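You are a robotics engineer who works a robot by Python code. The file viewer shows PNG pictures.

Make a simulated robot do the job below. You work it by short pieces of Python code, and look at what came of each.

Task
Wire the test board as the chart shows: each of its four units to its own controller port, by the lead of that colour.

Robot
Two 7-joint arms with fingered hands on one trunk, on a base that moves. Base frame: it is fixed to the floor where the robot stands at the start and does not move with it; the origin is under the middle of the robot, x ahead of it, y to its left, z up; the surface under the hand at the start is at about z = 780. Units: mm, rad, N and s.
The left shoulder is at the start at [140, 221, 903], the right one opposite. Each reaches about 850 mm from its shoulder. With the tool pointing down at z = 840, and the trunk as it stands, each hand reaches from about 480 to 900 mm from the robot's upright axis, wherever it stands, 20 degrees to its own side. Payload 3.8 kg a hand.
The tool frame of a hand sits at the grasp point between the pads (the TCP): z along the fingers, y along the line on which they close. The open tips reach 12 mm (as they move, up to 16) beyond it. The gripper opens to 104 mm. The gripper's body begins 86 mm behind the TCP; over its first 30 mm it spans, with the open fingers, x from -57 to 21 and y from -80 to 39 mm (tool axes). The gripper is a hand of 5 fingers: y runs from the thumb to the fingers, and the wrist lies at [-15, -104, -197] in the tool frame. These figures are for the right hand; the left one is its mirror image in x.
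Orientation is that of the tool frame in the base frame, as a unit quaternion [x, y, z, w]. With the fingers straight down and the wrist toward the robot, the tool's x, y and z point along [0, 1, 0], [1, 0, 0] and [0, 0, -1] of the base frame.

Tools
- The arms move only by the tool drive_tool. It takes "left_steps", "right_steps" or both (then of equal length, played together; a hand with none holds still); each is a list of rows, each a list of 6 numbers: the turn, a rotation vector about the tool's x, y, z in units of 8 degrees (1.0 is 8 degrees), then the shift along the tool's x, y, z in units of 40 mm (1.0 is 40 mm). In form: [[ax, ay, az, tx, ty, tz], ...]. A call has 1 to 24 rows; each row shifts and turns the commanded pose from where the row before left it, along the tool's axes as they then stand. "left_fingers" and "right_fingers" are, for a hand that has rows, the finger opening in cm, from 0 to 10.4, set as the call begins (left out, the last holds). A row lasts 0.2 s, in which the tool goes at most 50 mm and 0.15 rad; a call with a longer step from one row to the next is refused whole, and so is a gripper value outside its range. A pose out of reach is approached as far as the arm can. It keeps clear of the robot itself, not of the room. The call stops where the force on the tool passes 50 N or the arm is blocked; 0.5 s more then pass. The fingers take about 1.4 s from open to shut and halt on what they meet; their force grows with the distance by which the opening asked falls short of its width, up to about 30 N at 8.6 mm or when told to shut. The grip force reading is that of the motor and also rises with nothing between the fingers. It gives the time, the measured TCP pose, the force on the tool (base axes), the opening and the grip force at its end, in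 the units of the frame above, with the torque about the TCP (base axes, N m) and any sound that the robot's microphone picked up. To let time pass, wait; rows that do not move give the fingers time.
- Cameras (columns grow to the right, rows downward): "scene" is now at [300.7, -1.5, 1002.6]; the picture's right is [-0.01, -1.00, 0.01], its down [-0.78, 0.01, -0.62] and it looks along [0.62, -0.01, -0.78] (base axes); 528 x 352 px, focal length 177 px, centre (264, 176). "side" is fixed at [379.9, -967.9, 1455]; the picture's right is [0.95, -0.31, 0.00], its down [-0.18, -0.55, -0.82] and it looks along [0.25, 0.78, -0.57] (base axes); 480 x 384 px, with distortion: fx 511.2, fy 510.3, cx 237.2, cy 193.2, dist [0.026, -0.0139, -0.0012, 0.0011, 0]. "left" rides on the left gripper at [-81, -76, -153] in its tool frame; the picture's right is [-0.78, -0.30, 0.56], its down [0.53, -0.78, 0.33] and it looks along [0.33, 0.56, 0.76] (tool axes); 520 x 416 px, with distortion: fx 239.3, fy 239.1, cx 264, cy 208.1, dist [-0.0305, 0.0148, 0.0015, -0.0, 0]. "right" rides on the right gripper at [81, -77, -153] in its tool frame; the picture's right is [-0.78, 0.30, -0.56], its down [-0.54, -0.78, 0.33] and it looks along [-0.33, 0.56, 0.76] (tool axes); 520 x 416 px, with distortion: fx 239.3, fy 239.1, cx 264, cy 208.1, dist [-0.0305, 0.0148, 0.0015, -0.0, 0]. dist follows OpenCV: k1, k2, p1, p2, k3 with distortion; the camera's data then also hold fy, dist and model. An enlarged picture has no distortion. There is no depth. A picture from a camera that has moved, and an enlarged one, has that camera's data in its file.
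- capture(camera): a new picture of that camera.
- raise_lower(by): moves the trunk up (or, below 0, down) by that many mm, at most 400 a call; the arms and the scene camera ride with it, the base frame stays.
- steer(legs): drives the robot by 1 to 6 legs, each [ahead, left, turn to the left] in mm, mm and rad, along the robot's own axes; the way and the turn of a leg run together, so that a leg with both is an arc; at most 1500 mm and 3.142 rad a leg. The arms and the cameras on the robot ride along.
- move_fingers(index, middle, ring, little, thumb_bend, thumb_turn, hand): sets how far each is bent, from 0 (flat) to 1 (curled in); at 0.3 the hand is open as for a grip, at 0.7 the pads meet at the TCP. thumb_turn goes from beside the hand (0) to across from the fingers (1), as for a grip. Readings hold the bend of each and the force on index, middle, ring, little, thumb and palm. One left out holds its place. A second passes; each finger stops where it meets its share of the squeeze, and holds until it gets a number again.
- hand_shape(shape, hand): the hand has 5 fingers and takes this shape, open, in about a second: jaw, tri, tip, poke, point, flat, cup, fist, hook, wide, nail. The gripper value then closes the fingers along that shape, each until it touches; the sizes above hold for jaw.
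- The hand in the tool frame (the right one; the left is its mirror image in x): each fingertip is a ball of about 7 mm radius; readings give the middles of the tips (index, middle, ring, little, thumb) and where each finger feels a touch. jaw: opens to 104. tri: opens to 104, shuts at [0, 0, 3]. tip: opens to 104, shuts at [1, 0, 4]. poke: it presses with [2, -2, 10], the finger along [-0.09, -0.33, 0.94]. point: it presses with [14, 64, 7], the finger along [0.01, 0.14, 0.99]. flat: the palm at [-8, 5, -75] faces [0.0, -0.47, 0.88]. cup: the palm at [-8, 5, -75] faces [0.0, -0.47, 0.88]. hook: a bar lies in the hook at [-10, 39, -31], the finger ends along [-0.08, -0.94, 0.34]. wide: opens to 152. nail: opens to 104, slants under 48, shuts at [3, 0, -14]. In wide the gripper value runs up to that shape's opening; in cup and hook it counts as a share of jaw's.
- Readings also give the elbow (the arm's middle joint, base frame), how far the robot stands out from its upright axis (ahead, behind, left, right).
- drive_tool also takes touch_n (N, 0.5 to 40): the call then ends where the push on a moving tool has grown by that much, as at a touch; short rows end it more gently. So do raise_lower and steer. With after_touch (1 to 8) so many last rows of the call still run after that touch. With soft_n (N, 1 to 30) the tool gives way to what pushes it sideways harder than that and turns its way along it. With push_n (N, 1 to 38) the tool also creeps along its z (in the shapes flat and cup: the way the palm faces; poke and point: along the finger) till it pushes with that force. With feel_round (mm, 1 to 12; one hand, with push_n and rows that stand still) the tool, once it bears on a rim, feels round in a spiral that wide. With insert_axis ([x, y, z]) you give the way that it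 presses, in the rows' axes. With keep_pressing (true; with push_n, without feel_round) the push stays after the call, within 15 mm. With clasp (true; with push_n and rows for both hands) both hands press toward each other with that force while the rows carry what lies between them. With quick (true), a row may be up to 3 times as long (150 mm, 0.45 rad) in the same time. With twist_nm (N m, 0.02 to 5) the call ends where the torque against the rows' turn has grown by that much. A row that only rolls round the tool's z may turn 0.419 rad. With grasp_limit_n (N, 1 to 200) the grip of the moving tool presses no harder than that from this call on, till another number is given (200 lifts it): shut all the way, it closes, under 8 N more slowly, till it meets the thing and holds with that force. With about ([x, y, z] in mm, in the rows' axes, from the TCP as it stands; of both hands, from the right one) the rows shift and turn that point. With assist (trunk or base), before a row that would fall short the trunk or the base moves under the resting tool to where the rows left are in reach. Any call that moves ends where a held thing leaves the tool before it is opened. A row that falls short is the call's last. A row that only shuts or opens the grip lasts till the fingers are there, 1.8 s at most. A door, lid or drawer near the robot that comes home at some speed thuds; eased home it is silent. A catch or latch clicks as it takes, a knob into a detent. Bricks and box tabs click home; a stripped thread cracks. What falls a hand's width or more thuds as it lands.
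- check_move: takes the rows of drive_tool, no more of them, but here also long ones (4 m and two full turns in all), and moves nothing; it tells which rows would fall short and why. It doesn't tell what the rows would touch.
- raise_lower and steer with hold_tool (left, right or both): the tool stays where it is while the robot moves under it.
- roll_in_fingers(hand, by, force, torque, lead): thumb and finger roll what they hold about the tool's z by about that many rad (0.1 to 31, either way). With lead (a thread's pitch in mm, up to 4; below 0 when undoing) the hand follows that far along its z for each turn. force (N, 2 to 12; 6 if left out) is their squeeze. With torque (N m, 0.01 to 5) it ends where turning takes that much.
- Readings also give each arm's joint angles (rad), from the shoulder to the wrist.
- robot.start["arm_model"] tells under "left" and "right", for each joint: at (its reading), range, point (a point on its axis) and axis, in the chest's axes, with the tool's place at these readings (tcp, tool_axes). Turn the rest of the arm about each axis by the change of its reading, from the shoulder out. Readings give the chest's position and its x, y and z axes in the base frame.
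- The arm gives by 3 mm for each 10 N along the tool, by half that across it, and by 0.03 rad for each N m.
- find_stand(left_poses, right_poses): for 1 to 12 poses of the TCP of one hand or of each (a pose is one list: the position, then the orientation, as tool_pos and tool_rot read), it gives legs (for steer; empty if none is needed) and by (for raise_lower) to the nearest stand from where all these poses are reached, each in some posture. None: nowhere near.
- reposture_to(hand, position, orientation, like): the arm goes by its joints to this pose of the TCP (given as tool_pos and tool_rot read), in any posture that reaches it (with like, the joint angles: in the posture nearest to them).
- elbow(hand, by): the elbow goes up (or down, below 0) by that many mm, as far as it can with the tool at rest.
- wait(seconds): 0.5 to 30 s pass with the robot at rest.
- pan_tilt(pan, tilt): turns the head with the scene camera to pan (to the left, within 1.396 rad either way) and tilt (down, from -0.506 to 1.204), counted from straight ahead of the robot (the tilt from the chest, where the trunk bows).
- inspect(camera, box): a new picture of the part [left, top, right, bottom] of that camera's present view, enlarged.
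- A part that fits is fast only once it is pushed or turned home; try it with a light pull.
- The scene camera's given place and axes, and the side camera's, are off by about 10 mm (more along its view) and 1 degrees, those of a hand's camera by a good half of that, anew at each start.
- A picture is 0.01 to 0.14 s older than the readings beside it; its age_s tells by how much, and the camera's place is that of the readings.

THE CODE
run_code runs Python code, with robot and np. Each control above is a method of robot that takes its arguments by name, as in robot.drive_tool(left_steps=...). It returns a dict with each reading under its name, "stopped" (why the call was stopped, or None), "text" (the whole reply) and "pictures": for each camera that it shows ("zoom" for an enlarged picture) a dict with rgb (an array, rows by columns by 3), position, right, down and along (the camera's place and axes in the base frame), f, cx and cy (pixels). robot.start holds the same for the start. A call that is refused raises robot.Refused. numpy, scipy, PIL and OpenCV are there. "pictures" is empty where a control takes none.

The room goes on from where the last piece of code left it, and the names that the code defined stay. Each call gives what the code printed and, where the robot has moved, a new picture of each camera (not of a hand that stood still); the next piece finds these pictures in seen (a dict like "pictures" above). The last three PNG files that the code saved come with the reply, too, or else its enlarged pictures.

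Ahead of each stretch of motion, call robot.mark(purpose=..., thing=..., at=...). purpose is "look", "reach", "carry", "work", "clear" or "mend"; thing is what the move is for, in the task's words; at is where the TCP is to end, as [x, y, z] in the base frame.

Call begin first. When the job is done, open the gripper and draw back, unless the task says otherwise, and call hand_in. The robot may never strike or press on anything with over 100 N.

Request:
begin()

```text
The code runs in /workdir/runs/start0.
time_s: 0.0
left_tool_pos: [597.5, 47.6, 1089.0]
left_tool_rot: [0.707, 0.707, 0.0, 0.0]
left_ft_force: [0.3, -0.2, -0.3]
left_torque: [0.03, 0.02, 0.0]
left_gripper_width: 103.7
left_finger_force: 0.0
left_shape: jaw
left_bend: [0.3, 0.3, 0.3, 0.3, 0.3, 0.97]
left_finger forces: [0.0, 0.1, 0.0, 0.0, 0.1, 0.0]
left_fingertips: [[-5.8, 58.1, 2.6], [10.9, 59.4, 3.5], [28.6, 60.0, -0.1], [41.6, 57.4, -18.5], [-0.3, -58.8, 1.5]]
left_joint angles: [2.519, 0.239, -0.97, 1.208, 1.176, -2.011, 0.826]
left_elbow: [390.3, 269.1, 1046.3]
right_tool_pos: [448.5, -424.8, 1022.9]
right_tool_rot: [0.707, 0.707, 0.0, 0.0]
right_ft_force: [-0.6, 0.2, 0.1]
right_torque: [0.0, 0.01, -0.05]
right_gripper_width: 103.6
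right_finger_force: 0.0
right_shape: jaw
right_bend: [0.3, 0.3, 0.3, 0.3, 0.3, 0.97]
right_finger forces: [0.0, 0.0, 0.1, 0.1, 0.0, 0.0]
right_fingertips: [[6.1, 58.1, 3.5], [-11.0, 59.2, 3.4], [-28.0, 58.3, 0.4], [-43.2, 56.6, -18.5], [0.5, -59.5, 2.5]]
right_joint angles: [1.145, 2.059, 0.021, 1.785, 2.056, -1.506, 0.199]
right_elbow: [76.3, -479.2, 1027.9]
trunk travel left (down, up): [-25.0, 431.0]
robot x, y, heading: [-0.4, -2.5, -0.0]
stands out: [674.0, 316.0, 346.0, 550.0]
chest position: [104.9, -0.9, 921.6]
chest axes: [[0.8861, 0.0, -0.4635], [0.0, 1.0, 0.0001], [0.4635, -0.0001, 0.8861]]
head pan, tilt: [-0.014, 0.421]
at 0 s; pictures: scene, right, left, side
```

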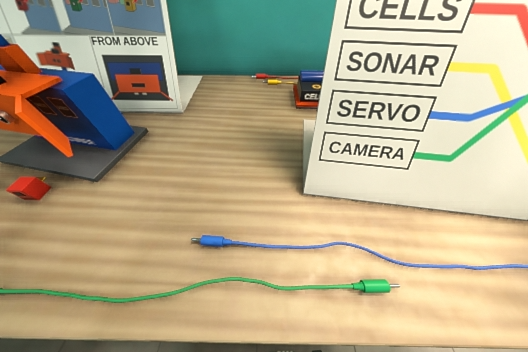

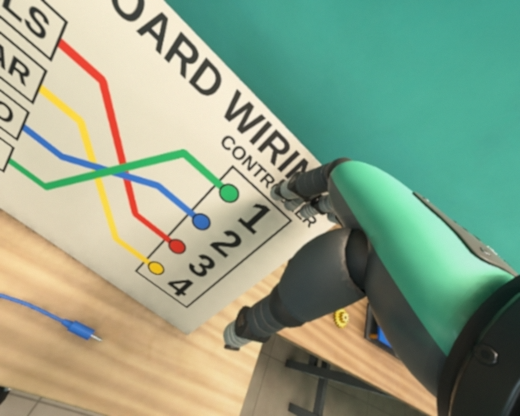

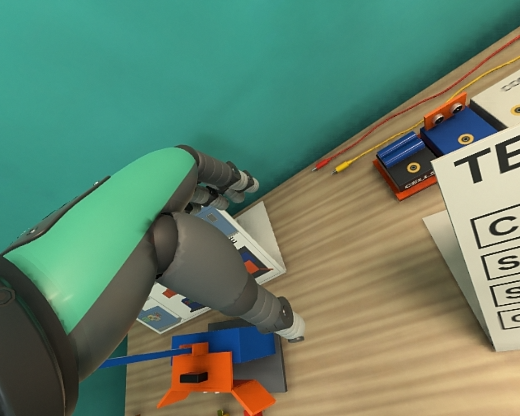

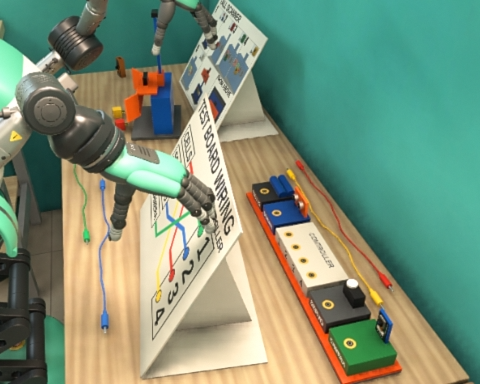

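```python
import json
from PIL import Image
print({k:(v if k not in('pictures','text') else '...') for k,v in robot.start.items()})
for k,p in robot.start['pictures'].items():
    print(k,{a:b for a,b in p.items() if a!='rgb'})
r=robot.inspect(camera='side',box=[230,150,440,384])
print(r['text'])
r=robot.inspect(camera='side',box=[50,150,260,384])
r=robot.inspect(camera='side',box=[80,0,290,160])
```

```text
{'stopped': None, 'text': '...', 'time_s': 0.0, 'left_tool_pos': [597.5, 47.6, 1089.0], 'left_tool_rot': [0.707, 0.707, 0.0, 0.0], 'left_ft_force': [0.3, -0.2, -0.3], 'left_torque': [0.03, 0.02, 0.0], 'left_gripper_width': 103.7, 'left_finger_force': 0.0, 'left_shape': 'jaw', 'left_bend': [0.3, 0.3, 0.3, 0.3, 0.3, 0.97], 'left_finger forces': [0.0, 0.1, 0.0, 0.0, 0.1, 0.0], 'left_fingertips': [[-5.8, 58.1, 2.6], [10.9, 59.4, 3.5], [28.6, 60.0, -0.1], [41.6, 57.4, -18.5], [-0.3, -58.8, 1.5]], 'left_joint angles': [2.519, 0.239, -0.97, 1.208, 1.176, -2.011, 0.826], 'left_elbow': [390.3, 269.1, 1046.3], 'right_tool_pos': [448.5, -424.8, 1022.9], 'right_tool_rot': [0.707, 0.707, 0.0, 0.0], 'right_ft_force': [-0.6, 0.2, 0.1], 'right_torque': [0.0, 0.01, -0.05], 'right_gripper_width': 103.6, 'right_finger_force': 0.0, 'right_shape': 'jaw', 'right_bend': [0.3, 0.3, 0.3, 0.3, 0.3, 0.97], 'right_finger forces': [0.0, 0.0, 0.1, 0.1, 0.0, 0.0], 'right_fingertips': [[6.1, 58.1, 3.5], [-11.0, 59.2, 3.4], [-28.0, 58.3, 0.4], [-43.2, 56.6, -18.5], [0.5, -59.5, 2.5]], 'right_joint angles': [1.145, 2.059, 0.021, 1.785, 2.056, -1.506, 0.199], 'right_elbow': [76.3, -479.2, 1027.9], 'trunk travel left (down, up)': [-25.0, 431.0], 'robot x, y, heading': [-0.4, -2.5, -0.0], 'stands out': [674.0, 316.0, 346.0, 550.0], 'chest position': [104.9, -0.9, 921.6], 'chest axes': [[0.8861, 0.0, -0.4635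], [0.0, 1.0, 0.0001], [0.4635, -0.0001, 0.8861]], 'head pan, tilt': [-0.014, 0.421], 'pictures': '...', 'arm_model': {'left': {'at': [2.51816, 0.23946, -0.9704, 1.20777, 1.17688, -2.0101, 0.82537], 'range': [[-1.15192, 2.96706], [-0.40143, 2.56563], [-2.56563, 2.56563], [0.03491, 2.51327], [-2.86234, 2.86234], [-2.00713, 2.00713], [-3.00197, 3.00197]], 'point': [[39.6, 152.2, 0.1], [39.6, 221.2, 0.1], [89.2, 242.0, 69.2], [194.9, 266.8, 244.9], [201.5, 212.0, 339.0], [174.5, 63.6, 503.3], [224.2, 63.6, 479.8]], 'axis': [[0.0, -1.0, 0.0001], [-0.8121, 0.0001, 0.5835], [-0.5668, -0.2373, -0.7889], [0.7482, -0.549, -0.3725], [0.1209, 0.665, -0.737], [-0.3151, -0.6783, -0.6638], [-0.9034, 0.0, 0.4288]], 'slides': [False, False, False, False, False, False, False], 'tcp': [358.5, 48.6, 377.0], 'tool_axes': [[0.0, 1.0, -0.0002], [0.8861, 0.0001, 0.4634], [0.4634, -0.0001, -0.8861]]}, 'right': {'at': [1.14529, 2.05862, 0.02129, 1.78547, 2.0567, -1.50674, 0.19949], 'range': [[-1.15192, 2.96706], [-0.40143, 2.56563], [-2.56563, 2.56563], [0.03491, 2.51327], [-2.86234, 2.86234], [-2.00713, 2.00713], [-3.00197, 3.00197]], 'point': [[39.6, -152.0, 0.1], [39.6, -221.0, 0.1], [2.1, -298.4, 17.1], [-73.5, -478.7, 83.8], [-33.3, -483.3, 185.0], [73.2, -439.2, 376.0], [122.8, -439.2, 352.4]], 'axis': [[0.0, -1.0, 0.0001], [-0.4124, -0.0001, -0.911], [-0.4271, -0.8833, 0.1934], [-0.8133, 0.4687, 0.3448], [0.4771, 0.198, 0.8562], [0.0853, -0.9801, 0.1792], [0.9035, 0.0002, -0.4287]], 'slides': [False, False, False, False, False, False, False], 'tcp': [257.1, -424.1, 249.6], 'tool_axes': [[-0.0003, 1.0, -0.0001], [0.8861, 0.0003, 0.4636], [0.4636, 0.0001, -0.8861]]}}}
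scene {'position': array([ 300.7,   -1.5, 1002.6]), 'right': array([-0.0117, -0.9999,  0.006 ]), 'down': array([-0.7848,  0.0054, -0.6197]), 'along': array([ 0.6196, -0.012 , -0.7848]), 'f': 176.9, 'cx': 264.0, 'cy': 176.0, 'age_s': 0.111}
right {'position': array([ 373.5, -342.5, 1177.1]), 'right': array([ 0.298 , -0.776 ,  0.5559]), 'down': array([-0.777 , -0.5356, -0.331 ]), 'along': array([ 0.5546, -0.3333, -0.7625]), 'f': 239.3, 'cx': 264.0, 'cy': 208.1, 'fy': 239.1, 'dist': array([-0.0305,  0.0148,  0.0015, -0.    ,  0.    ]), 'model': 'radial', 'age_s': 0.134}
left {'position': array([ 521.7,  -31. , 1242.5]), 'right': array([-0.2963, -0.7773, -0.555 ]), 'down': array([-0.7779,  0.5336, -0.3319]), 'along': array([ 0.5541,  0.3334, -0.7627]), 'f': 239.3, 'cx': 264.0, 'cy': 208.1, 'fy': 239.1, 'dist': array([-0.0305,  0.0148,  0.0015, -0.    ,  0.    ]), 'model': 'radial', 'age_s': 0.113}
side {'position': array([ 379.9, -967.9, 1455. ]), 'right': array([ 0.9519, -0.3063,  0.    ]), 'down': array([-0.176 , -0.547 , -0.8184]), 'along': array([ 0.2507,  0.7791, -0.5746]), 'f': 511.2, 'cx': 237.2, 'cy': 193.2, 'fy': 510.3, 'dist': array([ 0.026 , -0.0139, -0.0012,  0.0011,  0.    ]), 'model': 'radial', 'age_s': 0.112}
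1.64 times; it has an f, cx and cy of its own
at 0 s; pictures: 002_zoom.png, 003_zoom.png, 004_zoom.png
```

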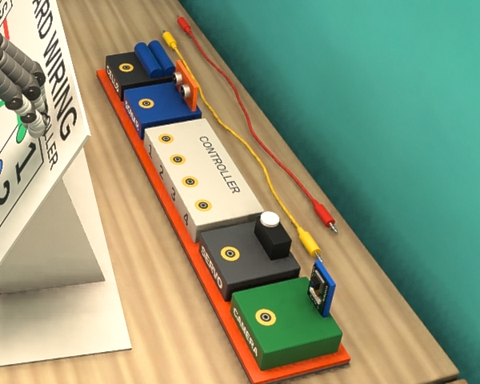

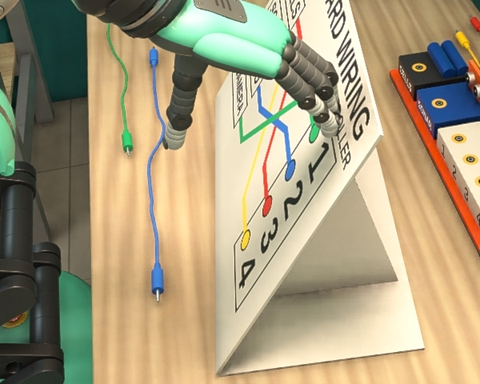

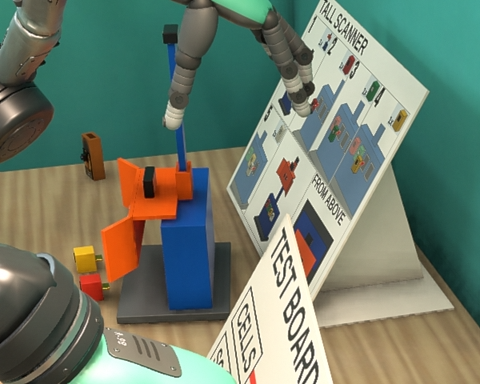

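```python
import cv2
from scipy.spatial.transform import Rotation as Rot
np.set_printoptions(precision=1,suppress=True,linewidth=160)
def ray(p,u,v):
    fx=p['f'];fy=p.get('fy',fx)
    if p.get('dist') is not None:
        K=np.array([[fx,0,p['cx']],[0,fy,p['cy']],[0,0,1.]])
        x,y=cv2.undistortPoints(np.array([[[u,v]]],float),K,np.array(p['dist'],float))[0,0]
    else: x,y=(u-p['cx'])/fx,(v-p['cy'])/fy
    d=np.array(p['right'])*x+np.array(p['down'])*y+np.array(p['along'])
    return np.array(p['position'],float),d/np.linalg.norm(d)
def onz(p,u,v,z):
    o,d=ray(p,u,v);return o+d*(z-o[2])/d[2]
def proj(p,X):
    X=np.array(X,float)-p['position']
    z=X@p['along'];x=X@p['right']/z;y=X@p['down']/z
    if p.get('dist') is not None:
        k1,k2,p1,p2,k3=p['dist'];r2=x*x+y*y;s=1+k1*r2+k2*r2*r2+k3*r2**3
        x,y=x*s+2*p1*x*y+p2*(r2+2*x*x),y*s+p1*(r2+2*y*y)+2*p2*x*y
    return np.array([p['cx']+p['f']*x,p['cy']+p.get('fy',p['f'])*y])
def tri(*obs):
    A=np.zeros((3,3));b=np.zeros(3);R=[]
    for p,u,v in obs:
        o,d=ray(p,u,v);M=np.eye(3)-np.outer(d,d);A+=M;b+=M@o;R.append((o,M))
    X=np.linalg.solve(A,b)
    return X,[round(float(np.linalg.norm(M@(X-o))),1) for o,M in R]
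S0=robot.start['pictures']
s=S0['side'];sc=S0['scene'];L=S0['left'];Rr=S0['right']
print('blue plug L',tri((s,102,186),(sc,212,241)))
print('green plug R',tri((s,86,235),(sc,376,286)))
print('blue plug R',tri((s,104,320),(Rr,80,331)))
print('cells socket',tri((s,264.5,191.5),(L,414,167)))
print('sonar socket',tri((s,277,213),(L,466,138)))
print('red plug L',tri((s,300,165),(L,323,164),(sc,262,76)))
print('yel plug L',tri((s,291,174),(L,343,167),(sc,274,81)))
for n,(u,v) in dict(chartFR=(139,376),chartBR=(267,362),tableFR=(66,384),tableF2=(62,170),tabBack=(470,370),tabBack2=(280,135),redR=(385,280),yelR=(376,297),boardFR=(341,383),boardBR=(402,369),boardFL=(247,193)).items():
    print(n,onz(s,u,v,780))
print('chart FL',onz(sc,304,194,780),'chart back L',onz(sc,304,121,780),onz(L,423,217,780),onz(L,496,351,780))
print('chart top L',tri((s,208,91),(L,431,160)))
for n,(u,v) in dict(p1=(289.5,234),p2=(296,247),p3=(303,260),p4=(311,275),servo=(328,304),cam=(350,343)).items():
    print(n,onz(s,u,v,815))
```

```text
blue plug L (array([377.5,  61.1, 784.7]), [4.8, 4.8])
green plug R (array([ 328.3, -116.9,  792.3]), [5.2, 5.2])
blue plug R (array([ 347.4, -344.4,  784.2]), [2.6, 2.6])
cells socket (array([ 714.4, -129.3,  829.1]), [3.4, 3.4])
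sonar socket (array([ 711.4, -209.1,  829.4]), [3.1, 3.1])
red plug L (array([854.6,  -3.8, 785.9]), [6.5, 7.3, 8.9])
yel plug L (array([816.9, -36.2, 787.6]), [6.0, 6.5, 8.4])
chartFR [ 384.  -467.9  780. ]
chartBR [ 577.9 -504.   780. ]
tableFR [ 278.1 -448.   780. ]
tableF2 [295.8 173.  780. ]
tabBack [ 868.7 -611.4  780. ]
tabBack2 [871.2 176.  780. ]
redR [ 848.3 -402.2  780. ]
yelR [ 810.6 -434.6  780. ]
boardFR [ 670.4 -572.5  780. ]
boardBR [ 770.9 -578.7  780. ]
boardFL [696.1 -58.8 780. ]
chart FL [441.9 -64.  780. ] chart back L [625.1 -91.8 780. ] [653.2 -99.1 780. ] [458.5 -64.1 780. ]
chart top L (array([ 606.5,  -86.6, 1055.8]), [1.5, 1.5])
p1 [ 713.8 -263.9  815. ]
p2 [ 710.7 -303.3  815. ]
p3 [ 708.6 -340.6  815. ]
p4 [ 706.1 -380.8  815. ]
servo [ 704.3 -452.   815. ]
cam [ 700.9 -534.4  815. ]
at 0 s; pictures: none, as the robot has not moved
```

```python
Z={}
Z['blueL']=robot.inspect(camera='scene',box=[170,212,258,270])['pictures']['zoom']
Z['greenR']=robot.inspect(camera='scene',box=[330,257,418,315])['pictures']['zoom']
Z['board']=robot.inspect(camera='left',box=[360,70,520,210])['pictures']['zoom']
```

```text
at 0 s; pictures: 005_zoom.png, 006_zoom.png, 007_zoom.png
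```

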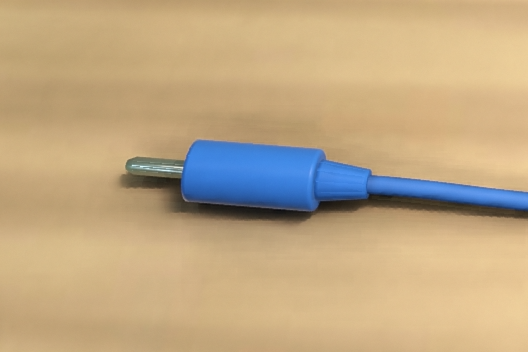

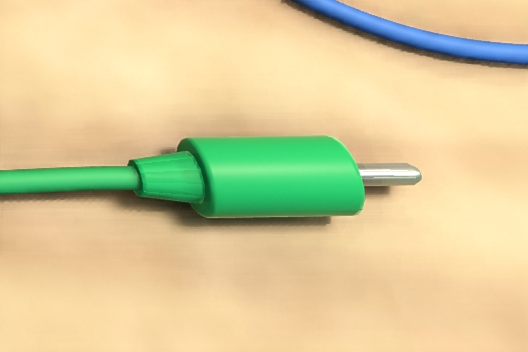

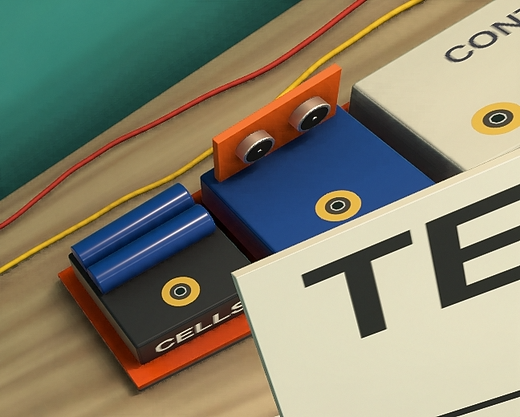

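```python
Z['rend']=robot.inspect(camera='right',box=[160,240,440,416])['pictures']['zoom']
Z['ports']=robot.inspect(camera='side',box=[265,215,365,295])['pictures']['zoom']
Z['servo']=robot.inspect(camera='side',box=[305,270,425,384])['pictures']['zoom']
```

```text
at 0 s; pictures: 008_zoom.png, 009_zoom.png, 010_zoom.png
```

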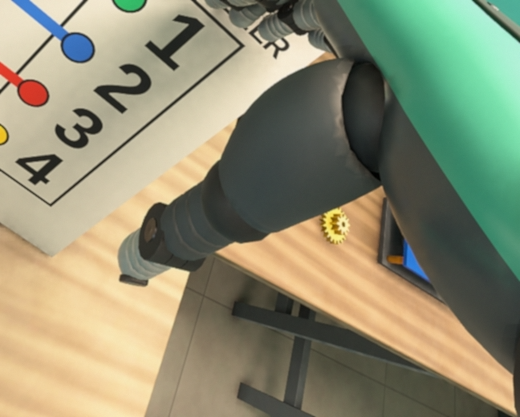

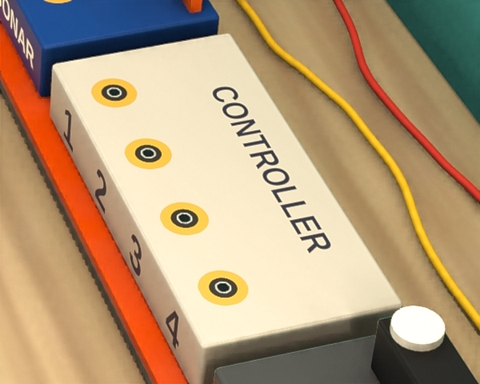

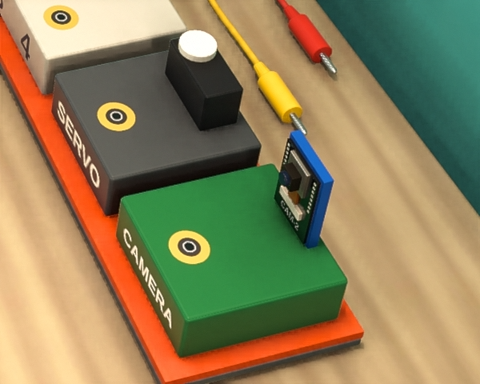

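```python
z=Z['greenR']
for n,(u,v) in dict(tip=(422,175),bodyF=(358,175),bodyB=(190,177),relief=(135,177),top=(270,137),bot=(270,217)).items(): print('g',n,onz(z,u,v,787))
z=Z['blueL']
for n,(u,v) in dict(tip=(125,165),bodyF=(188,170),bodyB=(320,180),relief=(370,184),top=(250,144),bot=(250,207)).items(): print('b',n,onz(z,u,v,787))
z=Z['rend']
for n,(u,v) in dict(corner=(200,258),t2a=(218,255),t2b=(440,385),t1=(145,417),gear=(335,225),chart=(50,254)).items(): print(n,onz(z,u,v,780))
print(robot.find_stand(right_poses=[[700,-534,880,0.707,0.707,0,0]]))
```

```text
g tip [ 323.5 -145.7  787. ]
g bodyF [ 323.7 -134.5  787. ]
g bodyB [ 323.7 -105.   787. ]
g relief [323.8 -95.4 787. ]
g top [ 329.6 -121.4  787. ]
g bot [ 317.7 -116.7  787. ]
b tip [374.3  84.7 787. ]
b bodyF [373.2  71.9 787. ]
b bodyB [370.9  45.1 787. ]
b relief [370.   35.1 787. ]
b top [378.3  60.3 787. ]
b bot [365.8  58.2 787. ]
corner [ 434.2 -612.5  780. ]
t2a [ 443.6 -632.3  780. ]
t2b [  417.7 -1009.1   780. ]
t1 [ 310.9 -601.1  780. ]
gear [ 531.6 -791.8  780. ]
chart [ 390.4 -471.3  780. ]
{'stopped': None, 'text': 'legs: [[75.0, -75.0, 0.0]]\nby: 0.0', 'legs': [[75.0, -75.0, 0.0]], 'by': 0.0, 'pictures': {}}
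at 0 s; pictures: scene, side
```

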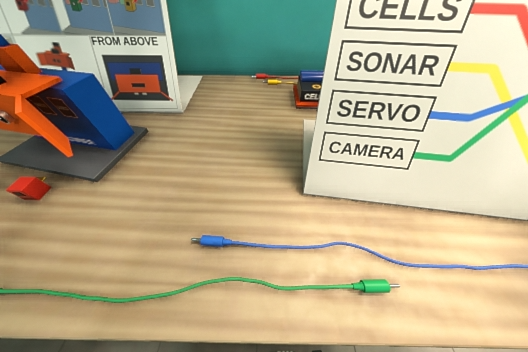

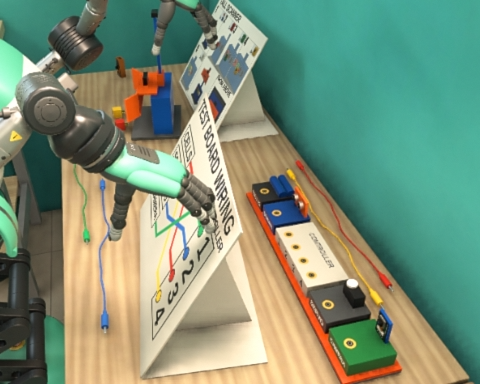

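```python
robot.mark(purpose='look',thing='green and blue leads',at=[597.5,47.6,1089.0])
def save(p,name,scale=2):
    im=Image.fromarray(p['rgb']);im=im.resize((int(im.width*scale),int(im.height*scale)),Image.LANCZOS);im.save(name)
def cap(c):
    return robot.capture(camera=c)['pictures'][c]
def zoom(c,box):
    return robot.inspect(camera=c,box=[int(round(b)) for b in box])['pictures']['zoom']
r=robot.pan_tilt(pan=0.9,tilt=0.3)
P={}
P['panL']=cap('scene');save(P['panL'],'a.png')
print({a:b for a,b in P['panL'].items() if a!='rgb'})
```

```text
{'position': array([ 272. ,   84.2, 1032. ]), 'right': array([ 0.7, -0.6, -0.4]), 'down': array([-0.6, -0.2, -0.8]), 'along': array([ 0.4,  0.7, -0.5]), 'f': 176.9, 'cx': 264.0, 'cy': 176.0, 'age_s': 0.119}
at 2 s; pictures: scene, side, a.png
```

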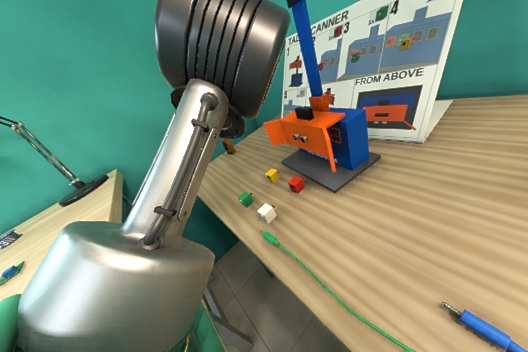

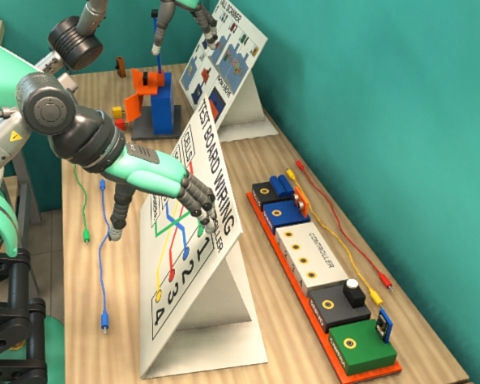

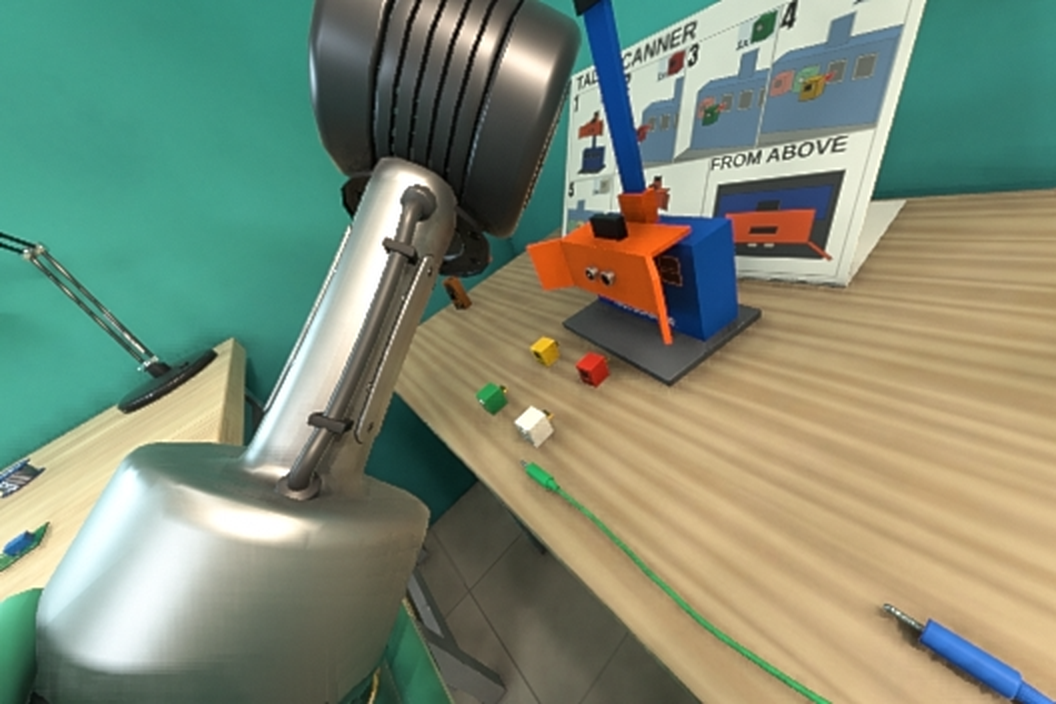

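```python
np.set_printoptions(precision=2,suppress=True,linewidth=160)
Z['greenL']=zoom('scene',[226,210,314,268]);save(Z['greenL'],'a.png',1.5)
r=robot.pan_tilt(pan=-0.9,tilt=0.3)
P['panR']=cap('scene');save(P['panR'],'b.png')
print({a:b for a,b in P['panR'].items() if a!='rgb'})
```

```text
{'position': array([ 271.8,  -84.7, 1032.2]), 'right': array([-0.7 , -0.62,  0.36]), 'down': array([-0.61,  0.23, -0.76]), 'along': array([ 0.39, -0.75, -0.54]), 'f': 176.9, 'cx': 264.0, 'cy': 176.0, 'age_s': 0.115}
at 4 s; pictures: scene, side, a.png, b.png
```

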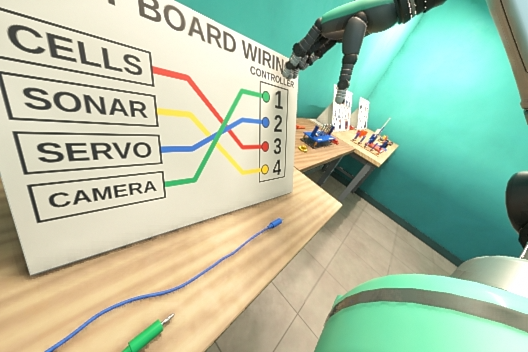

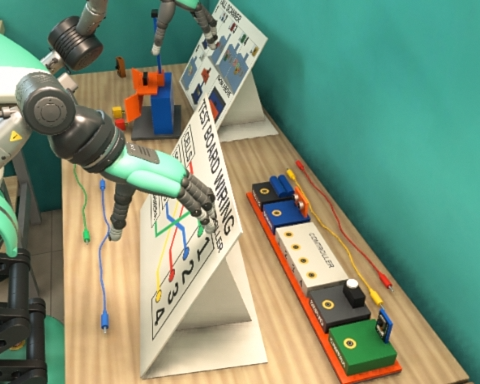

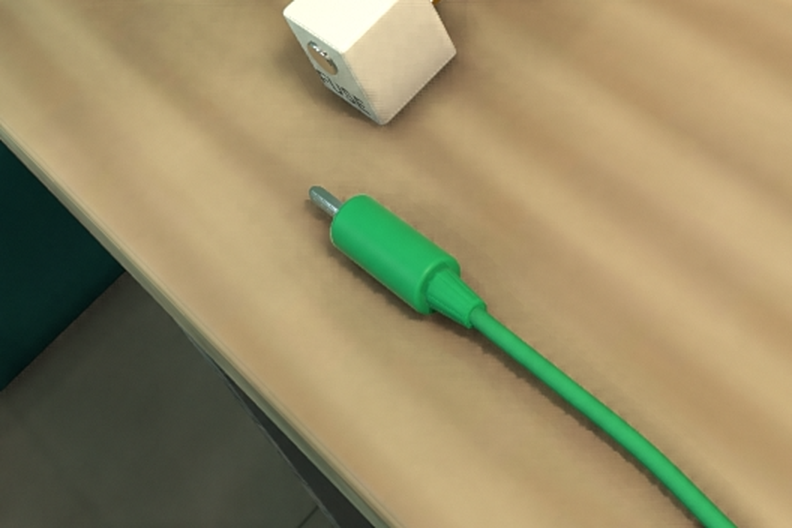

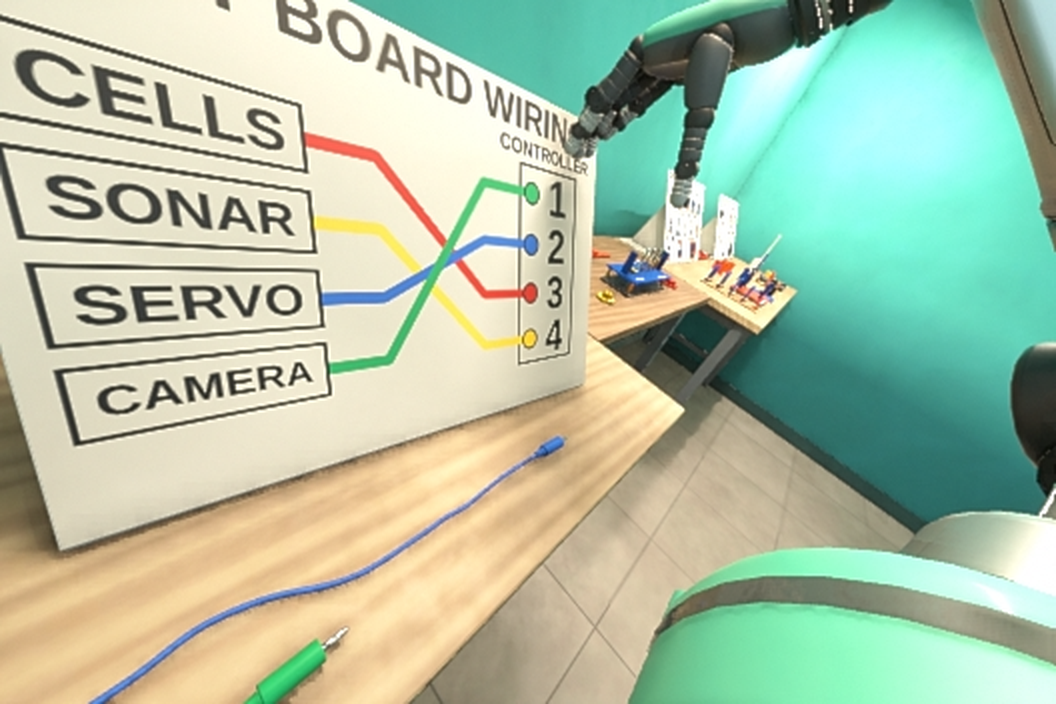

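```python
Z['blueR']=zoom('scene',[232,195,320,253])
def st(r,keys=None):
    for k,v in r.items():
        if k in('pictures','text'):continue
        if keys is None or any(a in k for a in keys): print(k,v)
robot.mark(purpose='reach',thing='yellow lead',at=[448.5,-424.8,1353])
r=robot.raise_lower(by=330)
st(r)
r=robot.pan_tilt(pan=-0.3,tilt=0.9)
st(r,['head','chest'])
```

```text
stopped None
time_s 8.4
left_tool_pos [598.3, 47.8, 1416.5]
left_tool_rot [0.707, 0.707, 0.002, 0.001]
left_ft_force [0.0, 0.0, 0.7]
left_torque [-0.02, 0.03, -0.01]
left_gripper_width 103.7
left_finger_force 0.0
left_shape jaw
left_bend [0.3, 0.3, 0.3, 0.3, 0.3, 0.97]
left_finger forces [0.0, 0.0, 0.0, 0.0, 0.0, 0.0]
left_fingertips [[-5.8, 58.1, 2.6], [10.9, 59.4, 3.5], [28.6, 60.0, -0.1], [41.6, 57.4, -18.5], [-0.3, -58.8, 1.5]]
left_joint angles [1.922, -0.01, -0.733, 0.731, 0.705, -1.803, 0.487]
left_elbow [288.8, 201.1, 1391.2]
right_tool_pos [449.7, -424.2, 1352.4]
right_tool_rot [0.706, 0.708, 0.001, 0.002]
right_ft_force [-0.5, 0.4, 0.1]
right_torque [-0.03, -0.02, 0.01]
right_gripper_width 103.6
right_finger_force 0.0
right_shape jaw
right_bend [0.3, 0.3, 0.3, 0.3, 0.3, 0.97]
right_finger forces [0.1, 0.1, 0.0, 0.0, 0.0, 0.1]
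right_fingertips [[6.1, 58.1, 3.5], [-11.0, 59.2, 3.4], [-28.0, 58.3, 0.4], [-43.2, 56.6, -18.5], [0.5, -59.5, 2.5]]
right_joint angles [0.058, 2.033, 0.387, 1.602, 1.948, -1.29, 0.206]
right_elbow [41.4, -478.7, 1421.9]
trunk travel left (down, up) [-355.0, 101.0]
robot x, y, heading [-0.4, -2.5, -0.0]
stands out [674.0, 316.0, 300.0, 547.0]
chest position [-20.4, -0.5, 1281.4]
chest axes [[0.9995, 0.0, -0.0308], [0.0, 1.0, 0.0002], [0.0308, -0.0002, 0.9995]]
head pan, tilt [-0.902, 0.302]
robot x, y, heading [-0.4, -2.5, -0.0]
chest position [-20.5, 0.4, 1280.7]
chest axes [[0.9995, 0.0, -0.0304], [0.0, 1.0, 0.0001], [0.0304, -0.0001, 0.9995]]
head pan, tilt [-0.302, 0.897]
at 10 s; pictures: scene, right, left, side, 020_zoom.png
```

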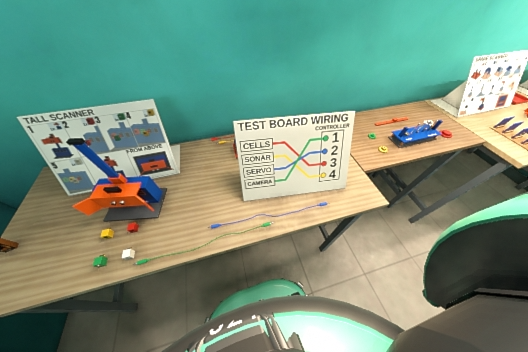

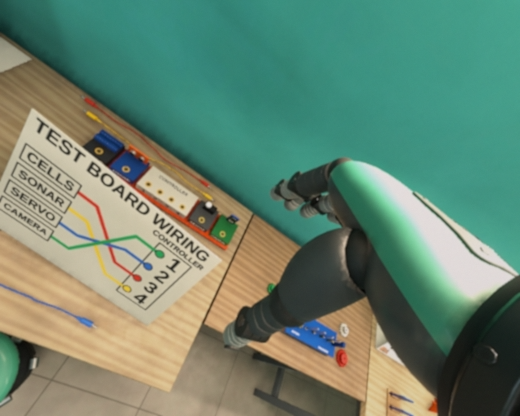

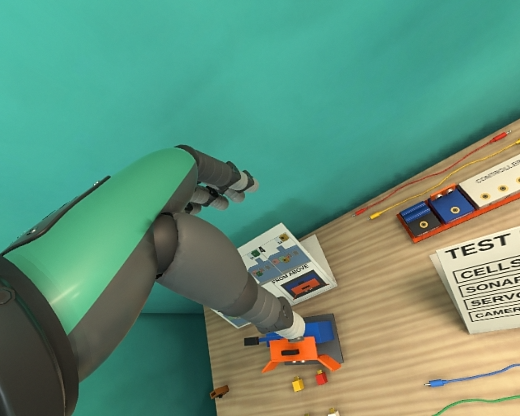

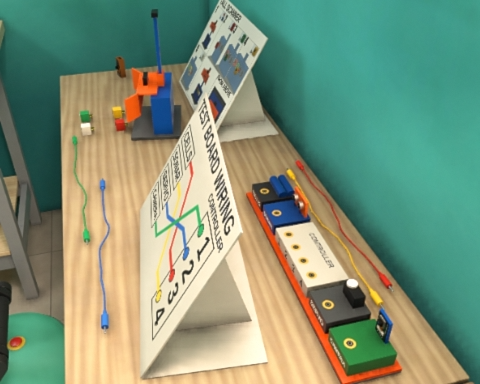

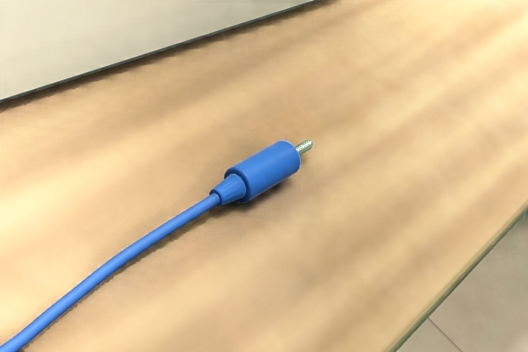

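```python
P['hi_scene']=seen['scene'];P['hi_R']=seen['right'];P['hi_L']=seen['left'];P['hi_side']=seen['side']
for k in ['hi_scene','hi_R','hi_L']: print(k,{a:b for a,b in P[k].items() if a!='rgb'})
Z['under']=zoom('scene',[180,170,444,346]);save(Z['under'],'a.png')
Z['hiRboard']=zoom('right',[70,85,270,255]);save(Z['hiRboard'],'b.png')
Z['hiLboard']=zoom('left',[345,110,520,260]);save(Z['hiLboard'],'c.png')
```

```text
hi_scene {'position': array([  93.6,  -25.5, 1394.2]), 'right': array([-0.3 , -0.95,  0.01]), 'down': array([-0.77,  0.23, -0.6 ]), 'along': array([ 0.57, -0.19, -0.8 ]), 'f': 176.9, 'cx': 264.0, 'cy': 176.0, 'age_s': 0.127}
hi_R {'position': array([ 371.6, -343.4, 1505.6]), 'right': array([ 0.29, -0.78,  0.56]), 'down': array([-0.77, -0.54, -0.34]), 'along': array([ 0.56, -0.33, -0.76]), 'f': 239.3, 'cx': 264.0, 'cy': 208.1, 'fy': 239.1, 'dist': array([-0.03,  0.01,  0.  , -0.  ,  0.  ]), 'model': 'radial', 'age_s': 0.117}
hi_L {'position': array([ 520.6,  -33.3, 1572. ]), 'right': array([-0.29, -0.78, -0.56]), 'down': array([-0.78,  0.53, -0.34]), 'along': array([ 0.56,  0.34, -0.76]), 'f': 239.3, 'cx': 264.0, 'cy': 208.1, 'fy': 239.1, 'dist': array([-0.03,  0.01,  0.  , -0.  ,  0.  ]), 'model': 'radial', 'age_s': 0.129}
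at 10 s; pictures: a.png, b.png, c.png
```

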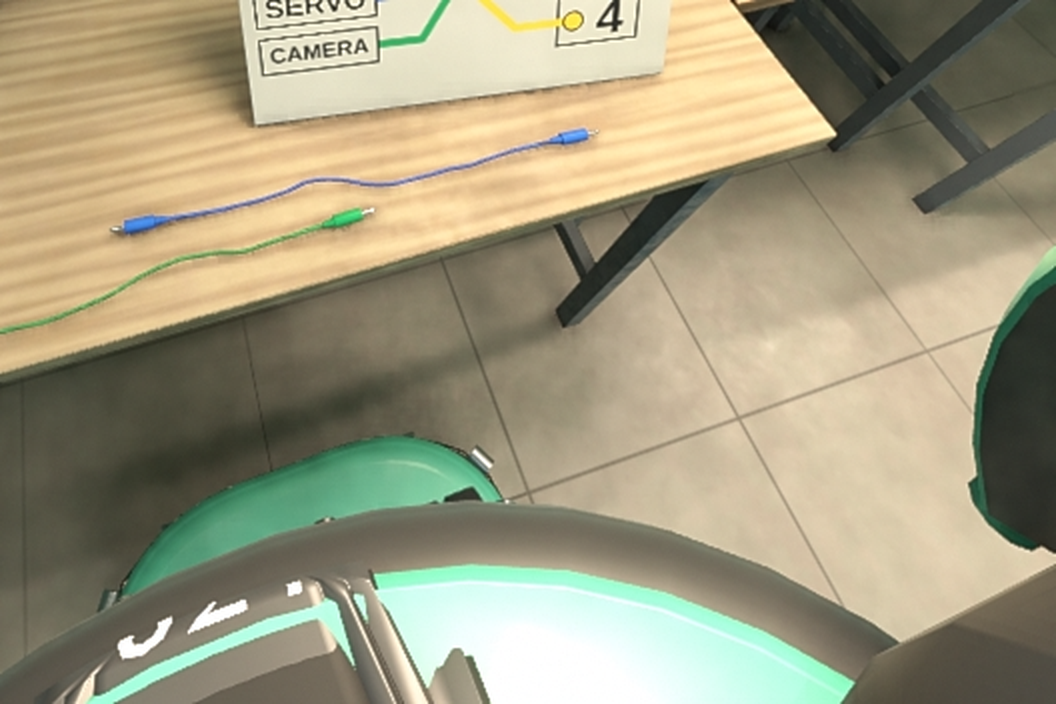

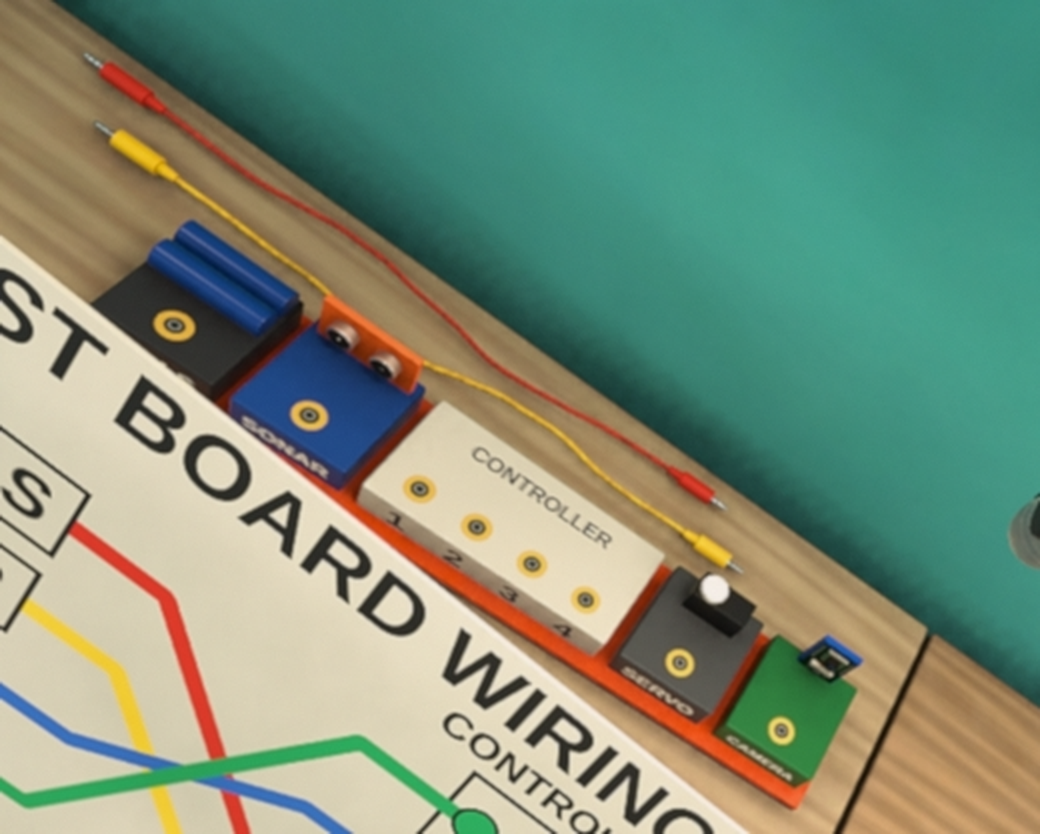

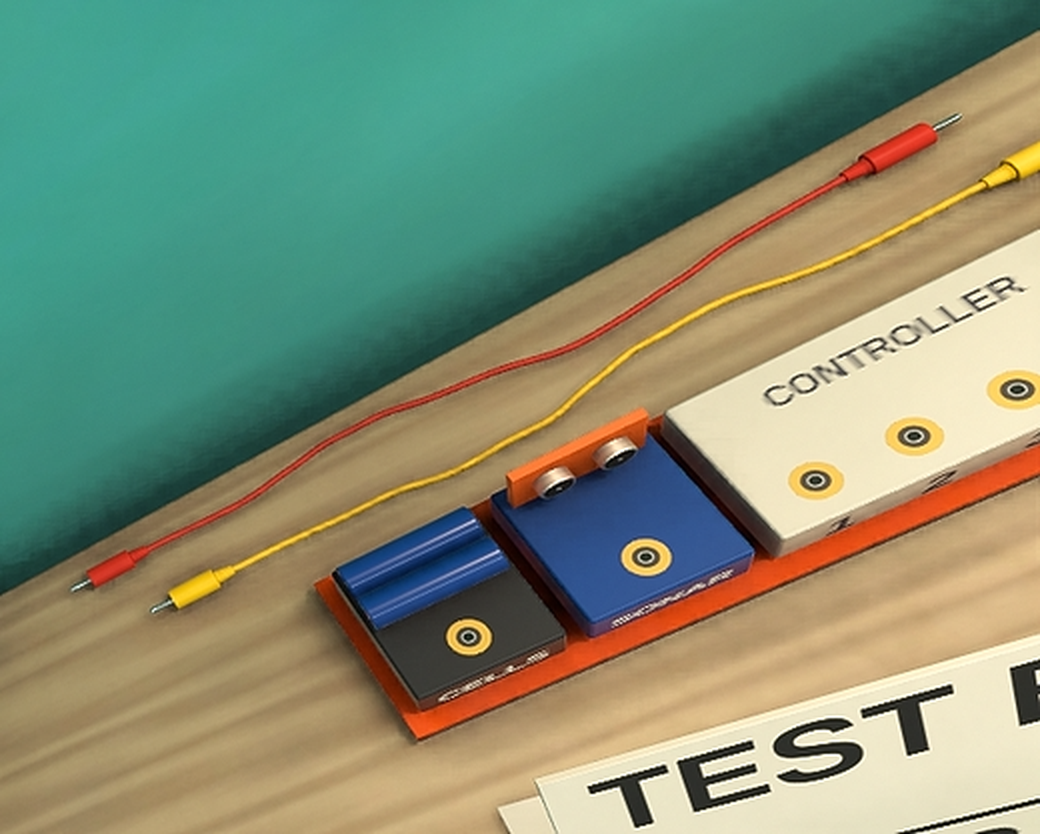

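```python
z=Z['under']
print('leg foot',onz(z,565/2,327/2,0),onz(z,557/2,310/2,0))
print('leg2 foot',onz(z,833/2,150/2,0),'leg3',onz(z,922/2,213/2,0))
print('table corner',onz(z,836/2,133/2,780),onz(z,0,372/2,780))
for h in (150,200,250,300): print(h,'base',onz(z,400/2,436/2,h),onz(z,200/2,500/2,h),onz(z,300/2,462/2,h),onz(z,492/2,465/2,h),onz(z,100/2,598/2,h))
sc2=P['hi_scene']
print('left leg',onz(sc2,135,308,0),'table left end',onz(sc2,45,167,780))
print('button',tri((P['hi_side'],17,342),(z,325/2,520/2)))
print('side base edge',[onz(P['hi_side'],u,v,280) for u,v in [(20,313),(45,318),(62,330)]])
print('side leg',[onz(P['hi_side'],8,290,h) for h in (500,600,700,780)])
print('pole top',tri((P['hi_side'],155,13),(sc2,73,142),(P['hi_L'],247,341)))
print('chart2 TR',tri((P['hi_side'],267,38),(sc2,155,99),(P['hi_L'],281,223)))
print('chart2 BR',onz(sc2,173,175,780),'BL',onz(sc2,68,196,780))
print('chart TL',tri((P['hi_side'],207,91),(sc2,233,121),(P['hi_L'],435,251),(P['hi_R'],32,108)))
print('chart TR',tri((P['hi_side'],243,231),(sc2,354,111),(P['hi_R'],222,261)))
print('chart BR',tri((P['hi_side'],140,376),(sc2,346,188),(P['hi_R'],147,323)))
print('chart BL',tri((sc2,243,201),(P['hi_L'],470,334)))
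Z['side_l']=zoom('side',[0,230,190,384]);save(Z['side_l'],'a.png')
Z['side_b']=zoom('side',[235,150,355,250]);save(Z['side_b'],'b.png')
```

```text
leg foot [ 288.06 -547.77    0.  ] [ 319.9 -548.     0. ]
leg2 foot [  442.83 -1286.8      0.  ] leg3 [  269.17 -1362.87     0.  ]
table corner [ 261.83 -596.9   780.  ] [281.43 187.99 780.  ]
150 base [ 200.44 -173.21  150.  ] [210.88 133.99 150.  ] [213.16 -17.96 150.  ] [ 123.91 -291.87  150.  ] [141.61 284.82 150.  ]
200 base [ 196.15 -167.27  200.  ] [206.17 127.58 200.  ] [208.36 -18.26 200.  ] [ 122.69 -281.16  200.  ] [139.68 272.35 200.  ]
250 base [ 191.85 -161.34  250.  ] [201.46 121.17 250.  ] [203.55 -18.57 250.  ] [ 121.47 -270.46  250.  ] [137.75 259.88 250.  ]
300 base [ 187.56 -155.4   300.  ] [196.74 114.76 300.  ] [198.75 -18.87 300.  ] [ 120.25 -259.75  300.  ] [135.82 247.41 300.  ]
left leg [335.07 735.23   0.  ] table left end [863.8  749.11 780.  ]
button (array([122.05, -32.03, 444.11]), [2.3, 2.3])
side base edge [array([ 82.93, 229.36, 280.  ]), array([153.5 , 186.13, 280.  ]), array([199.49, 124.15, 280.  ])]
side leg [array([107.62,  95.75, 500.  ]), array([136.13, -15.62, 600.  ]), array([ 164.64, -127.  ,  700.  ]), array([ 187.45, -216.1 ,  780.  ])]
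pole top (array([ 591.65,  352.05, 1073.46]), [10.9, 9.9, 11.4])
chart2 TR (array([ 827.05,  174.26, 1042.57]), [10.0, 13.8, 11.5])
chart2 BR [652.16 207.63 780.  ] BL [663.59 603.18 780.  ]
chart TL (array([ 605.93,  -82.06, 1044.19]), [8.4, 13.3, 8.6, 3.3])
chart TR (array([ 536.56, -497.55, 1041.59]), [6.3, 8.4, 3.7])
chart BR (array([ 385.08, -472.17,  780.04]), [3.0, 11.9, 10.8])
chart BL (array([458.83, -60.65, 745.01]), [6.2, 6.2])
at 10 s; pictures: a.png, b.png
```

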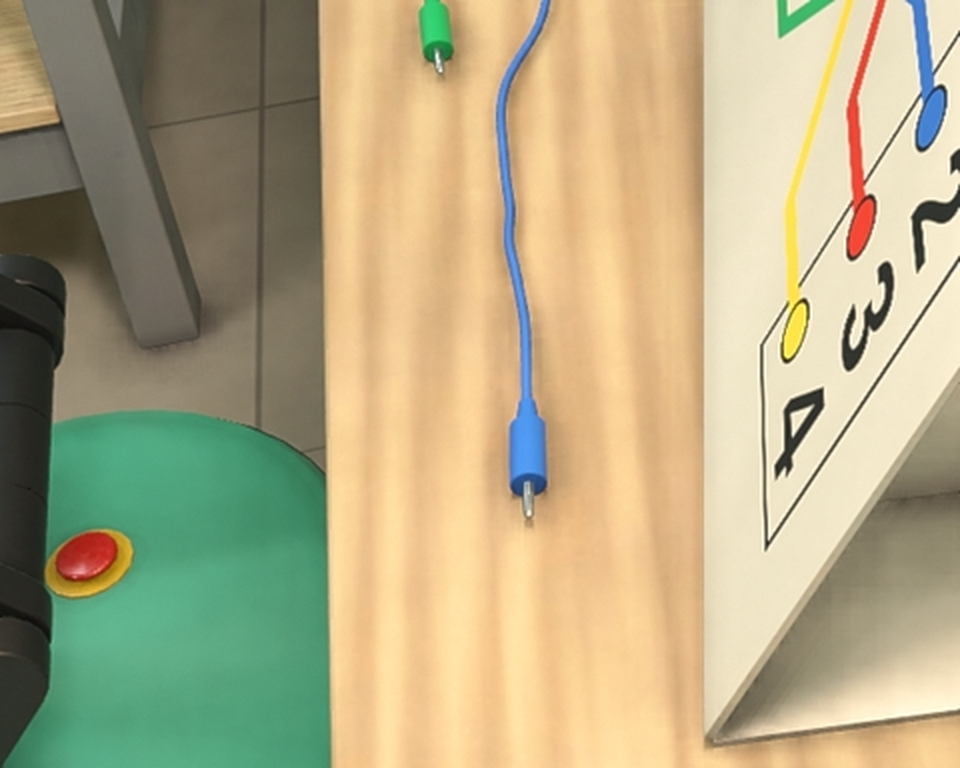

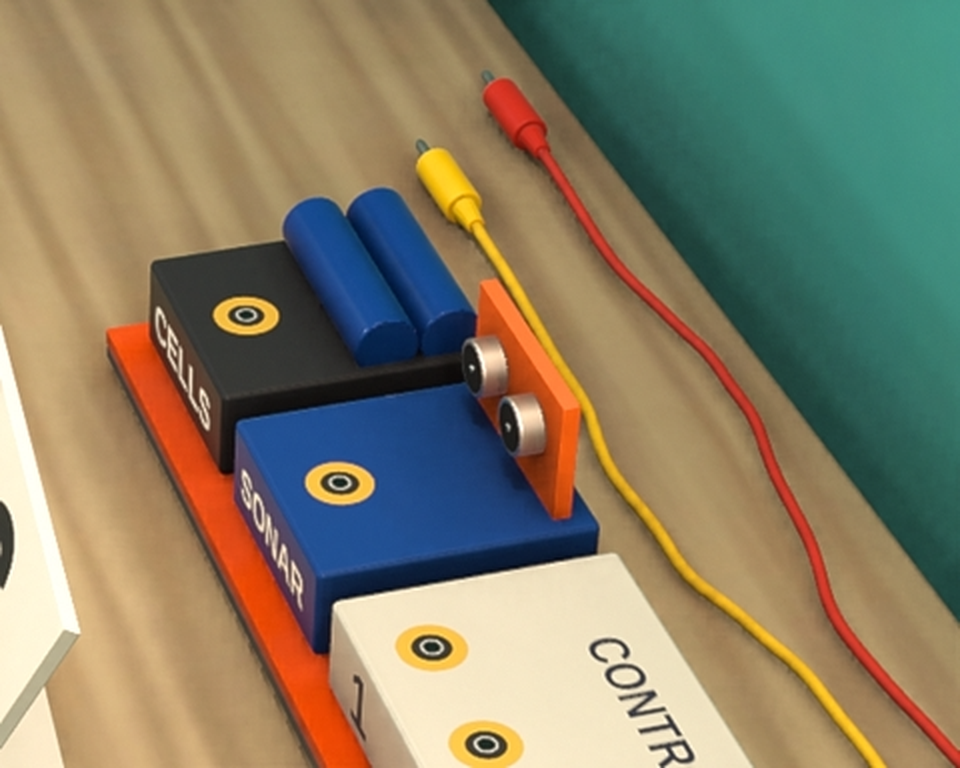

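```python
def rings(p,minA=40):
    im=p['rgb'];hsv=cv2.cvtColor(im,cv2.COLOR_RGB2HSV)
    m=((hsv[...,0]>=14)&(hsv[...,0]<=30)&(hsv[...,1]>120)&(hsv[...,2]>110)).astype(np.uint8)
    cs,h=cv2.findContours(m,cv2.RETR_CCOMP,cv2.CHAIN_APPROX_NONE);out=[]
    for i,c in enumerate(cs):
        if h[0][i][3]<0 and h[0][i][2]>=0 and len(c)>15 and cv2.contourArea(c)>minA:
            e=cv2.fitEllipse(c);A=np.pi*e[1][0]*e[1][1]/4
            if abs(cv2.contourArea(c)/A-1)<0.08: out.append((round(e[0][0],1),round(e[0][1],1),round(e[1][0],1),round(e[1][1],1)))
    return sorted(out)
for k in ['board','ports','servo','side_b','hiRboard','hiLboard']: print(k,rings(Z[k]))
Z['cornerS']=zoom('side',[130,0,290,128]);save(Z['cornerS'],'a.png')
Z['cornerL']=zoom('left',[110,270,290,414]);save(Z['cornerL'],'b.png')
Z['cornerH']=zoom('scene',[0,80,200,213]);save(Z['cornerH'],'c.png')
```

```text
board [(180.2, 291.1, 27.8, 38.0), (337.7, 205.3, 27.3, 43.7), (496.9, 118.3, 30.5, 50.5)]
ports [(113.7, 92.5, 27.4, 44.4), (147.7, 153.4, 29.2, 45.7), (184.0, 218.3, 31.0, 47.3), (222.6, 287.5, 33.0, 49.1)]
servo [(60.6, 17.1, 22.7, 33.8), (115.9, 116.2, 28.6, 39.4), (189.0, 246.8, 30.6, 40.9)]
side_b [(122.6, 157.5, 19.0, 32.6), (169.5, 241.2, 18.4, 32.0), (215.3, 323.5, 21.6, 35.4), (242.6, 372.1, 22.7, 36.4)]
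hiRboard [(86.8, 162.4, 14.7, 20.6), (154.2, 207.4, 11.2, 16.1), (209.4, 244.1, 11.7, 15.2), (237.9, 263.2, 11.6, 14.2), (265.5, 281.6, 11.1, 13.4), (292.2, 299.5, 10.9, 12.4), (339.5, 330.7, 12.7, 13.7), (390.4, 364.9, 10.7, 12.4)]
hiLboard [(233.9, 318.1, 17.5, 21.8), (322.6, 278.2, 15.3, 22.1), (407.5, 239.8, 17.0, 26.0), (456.7, 217.7, 17.3, 27.8), (507.5, 194.5, 17.8, 26.7)]
at 10 s; pictures: a.png, b.png, c.png
```

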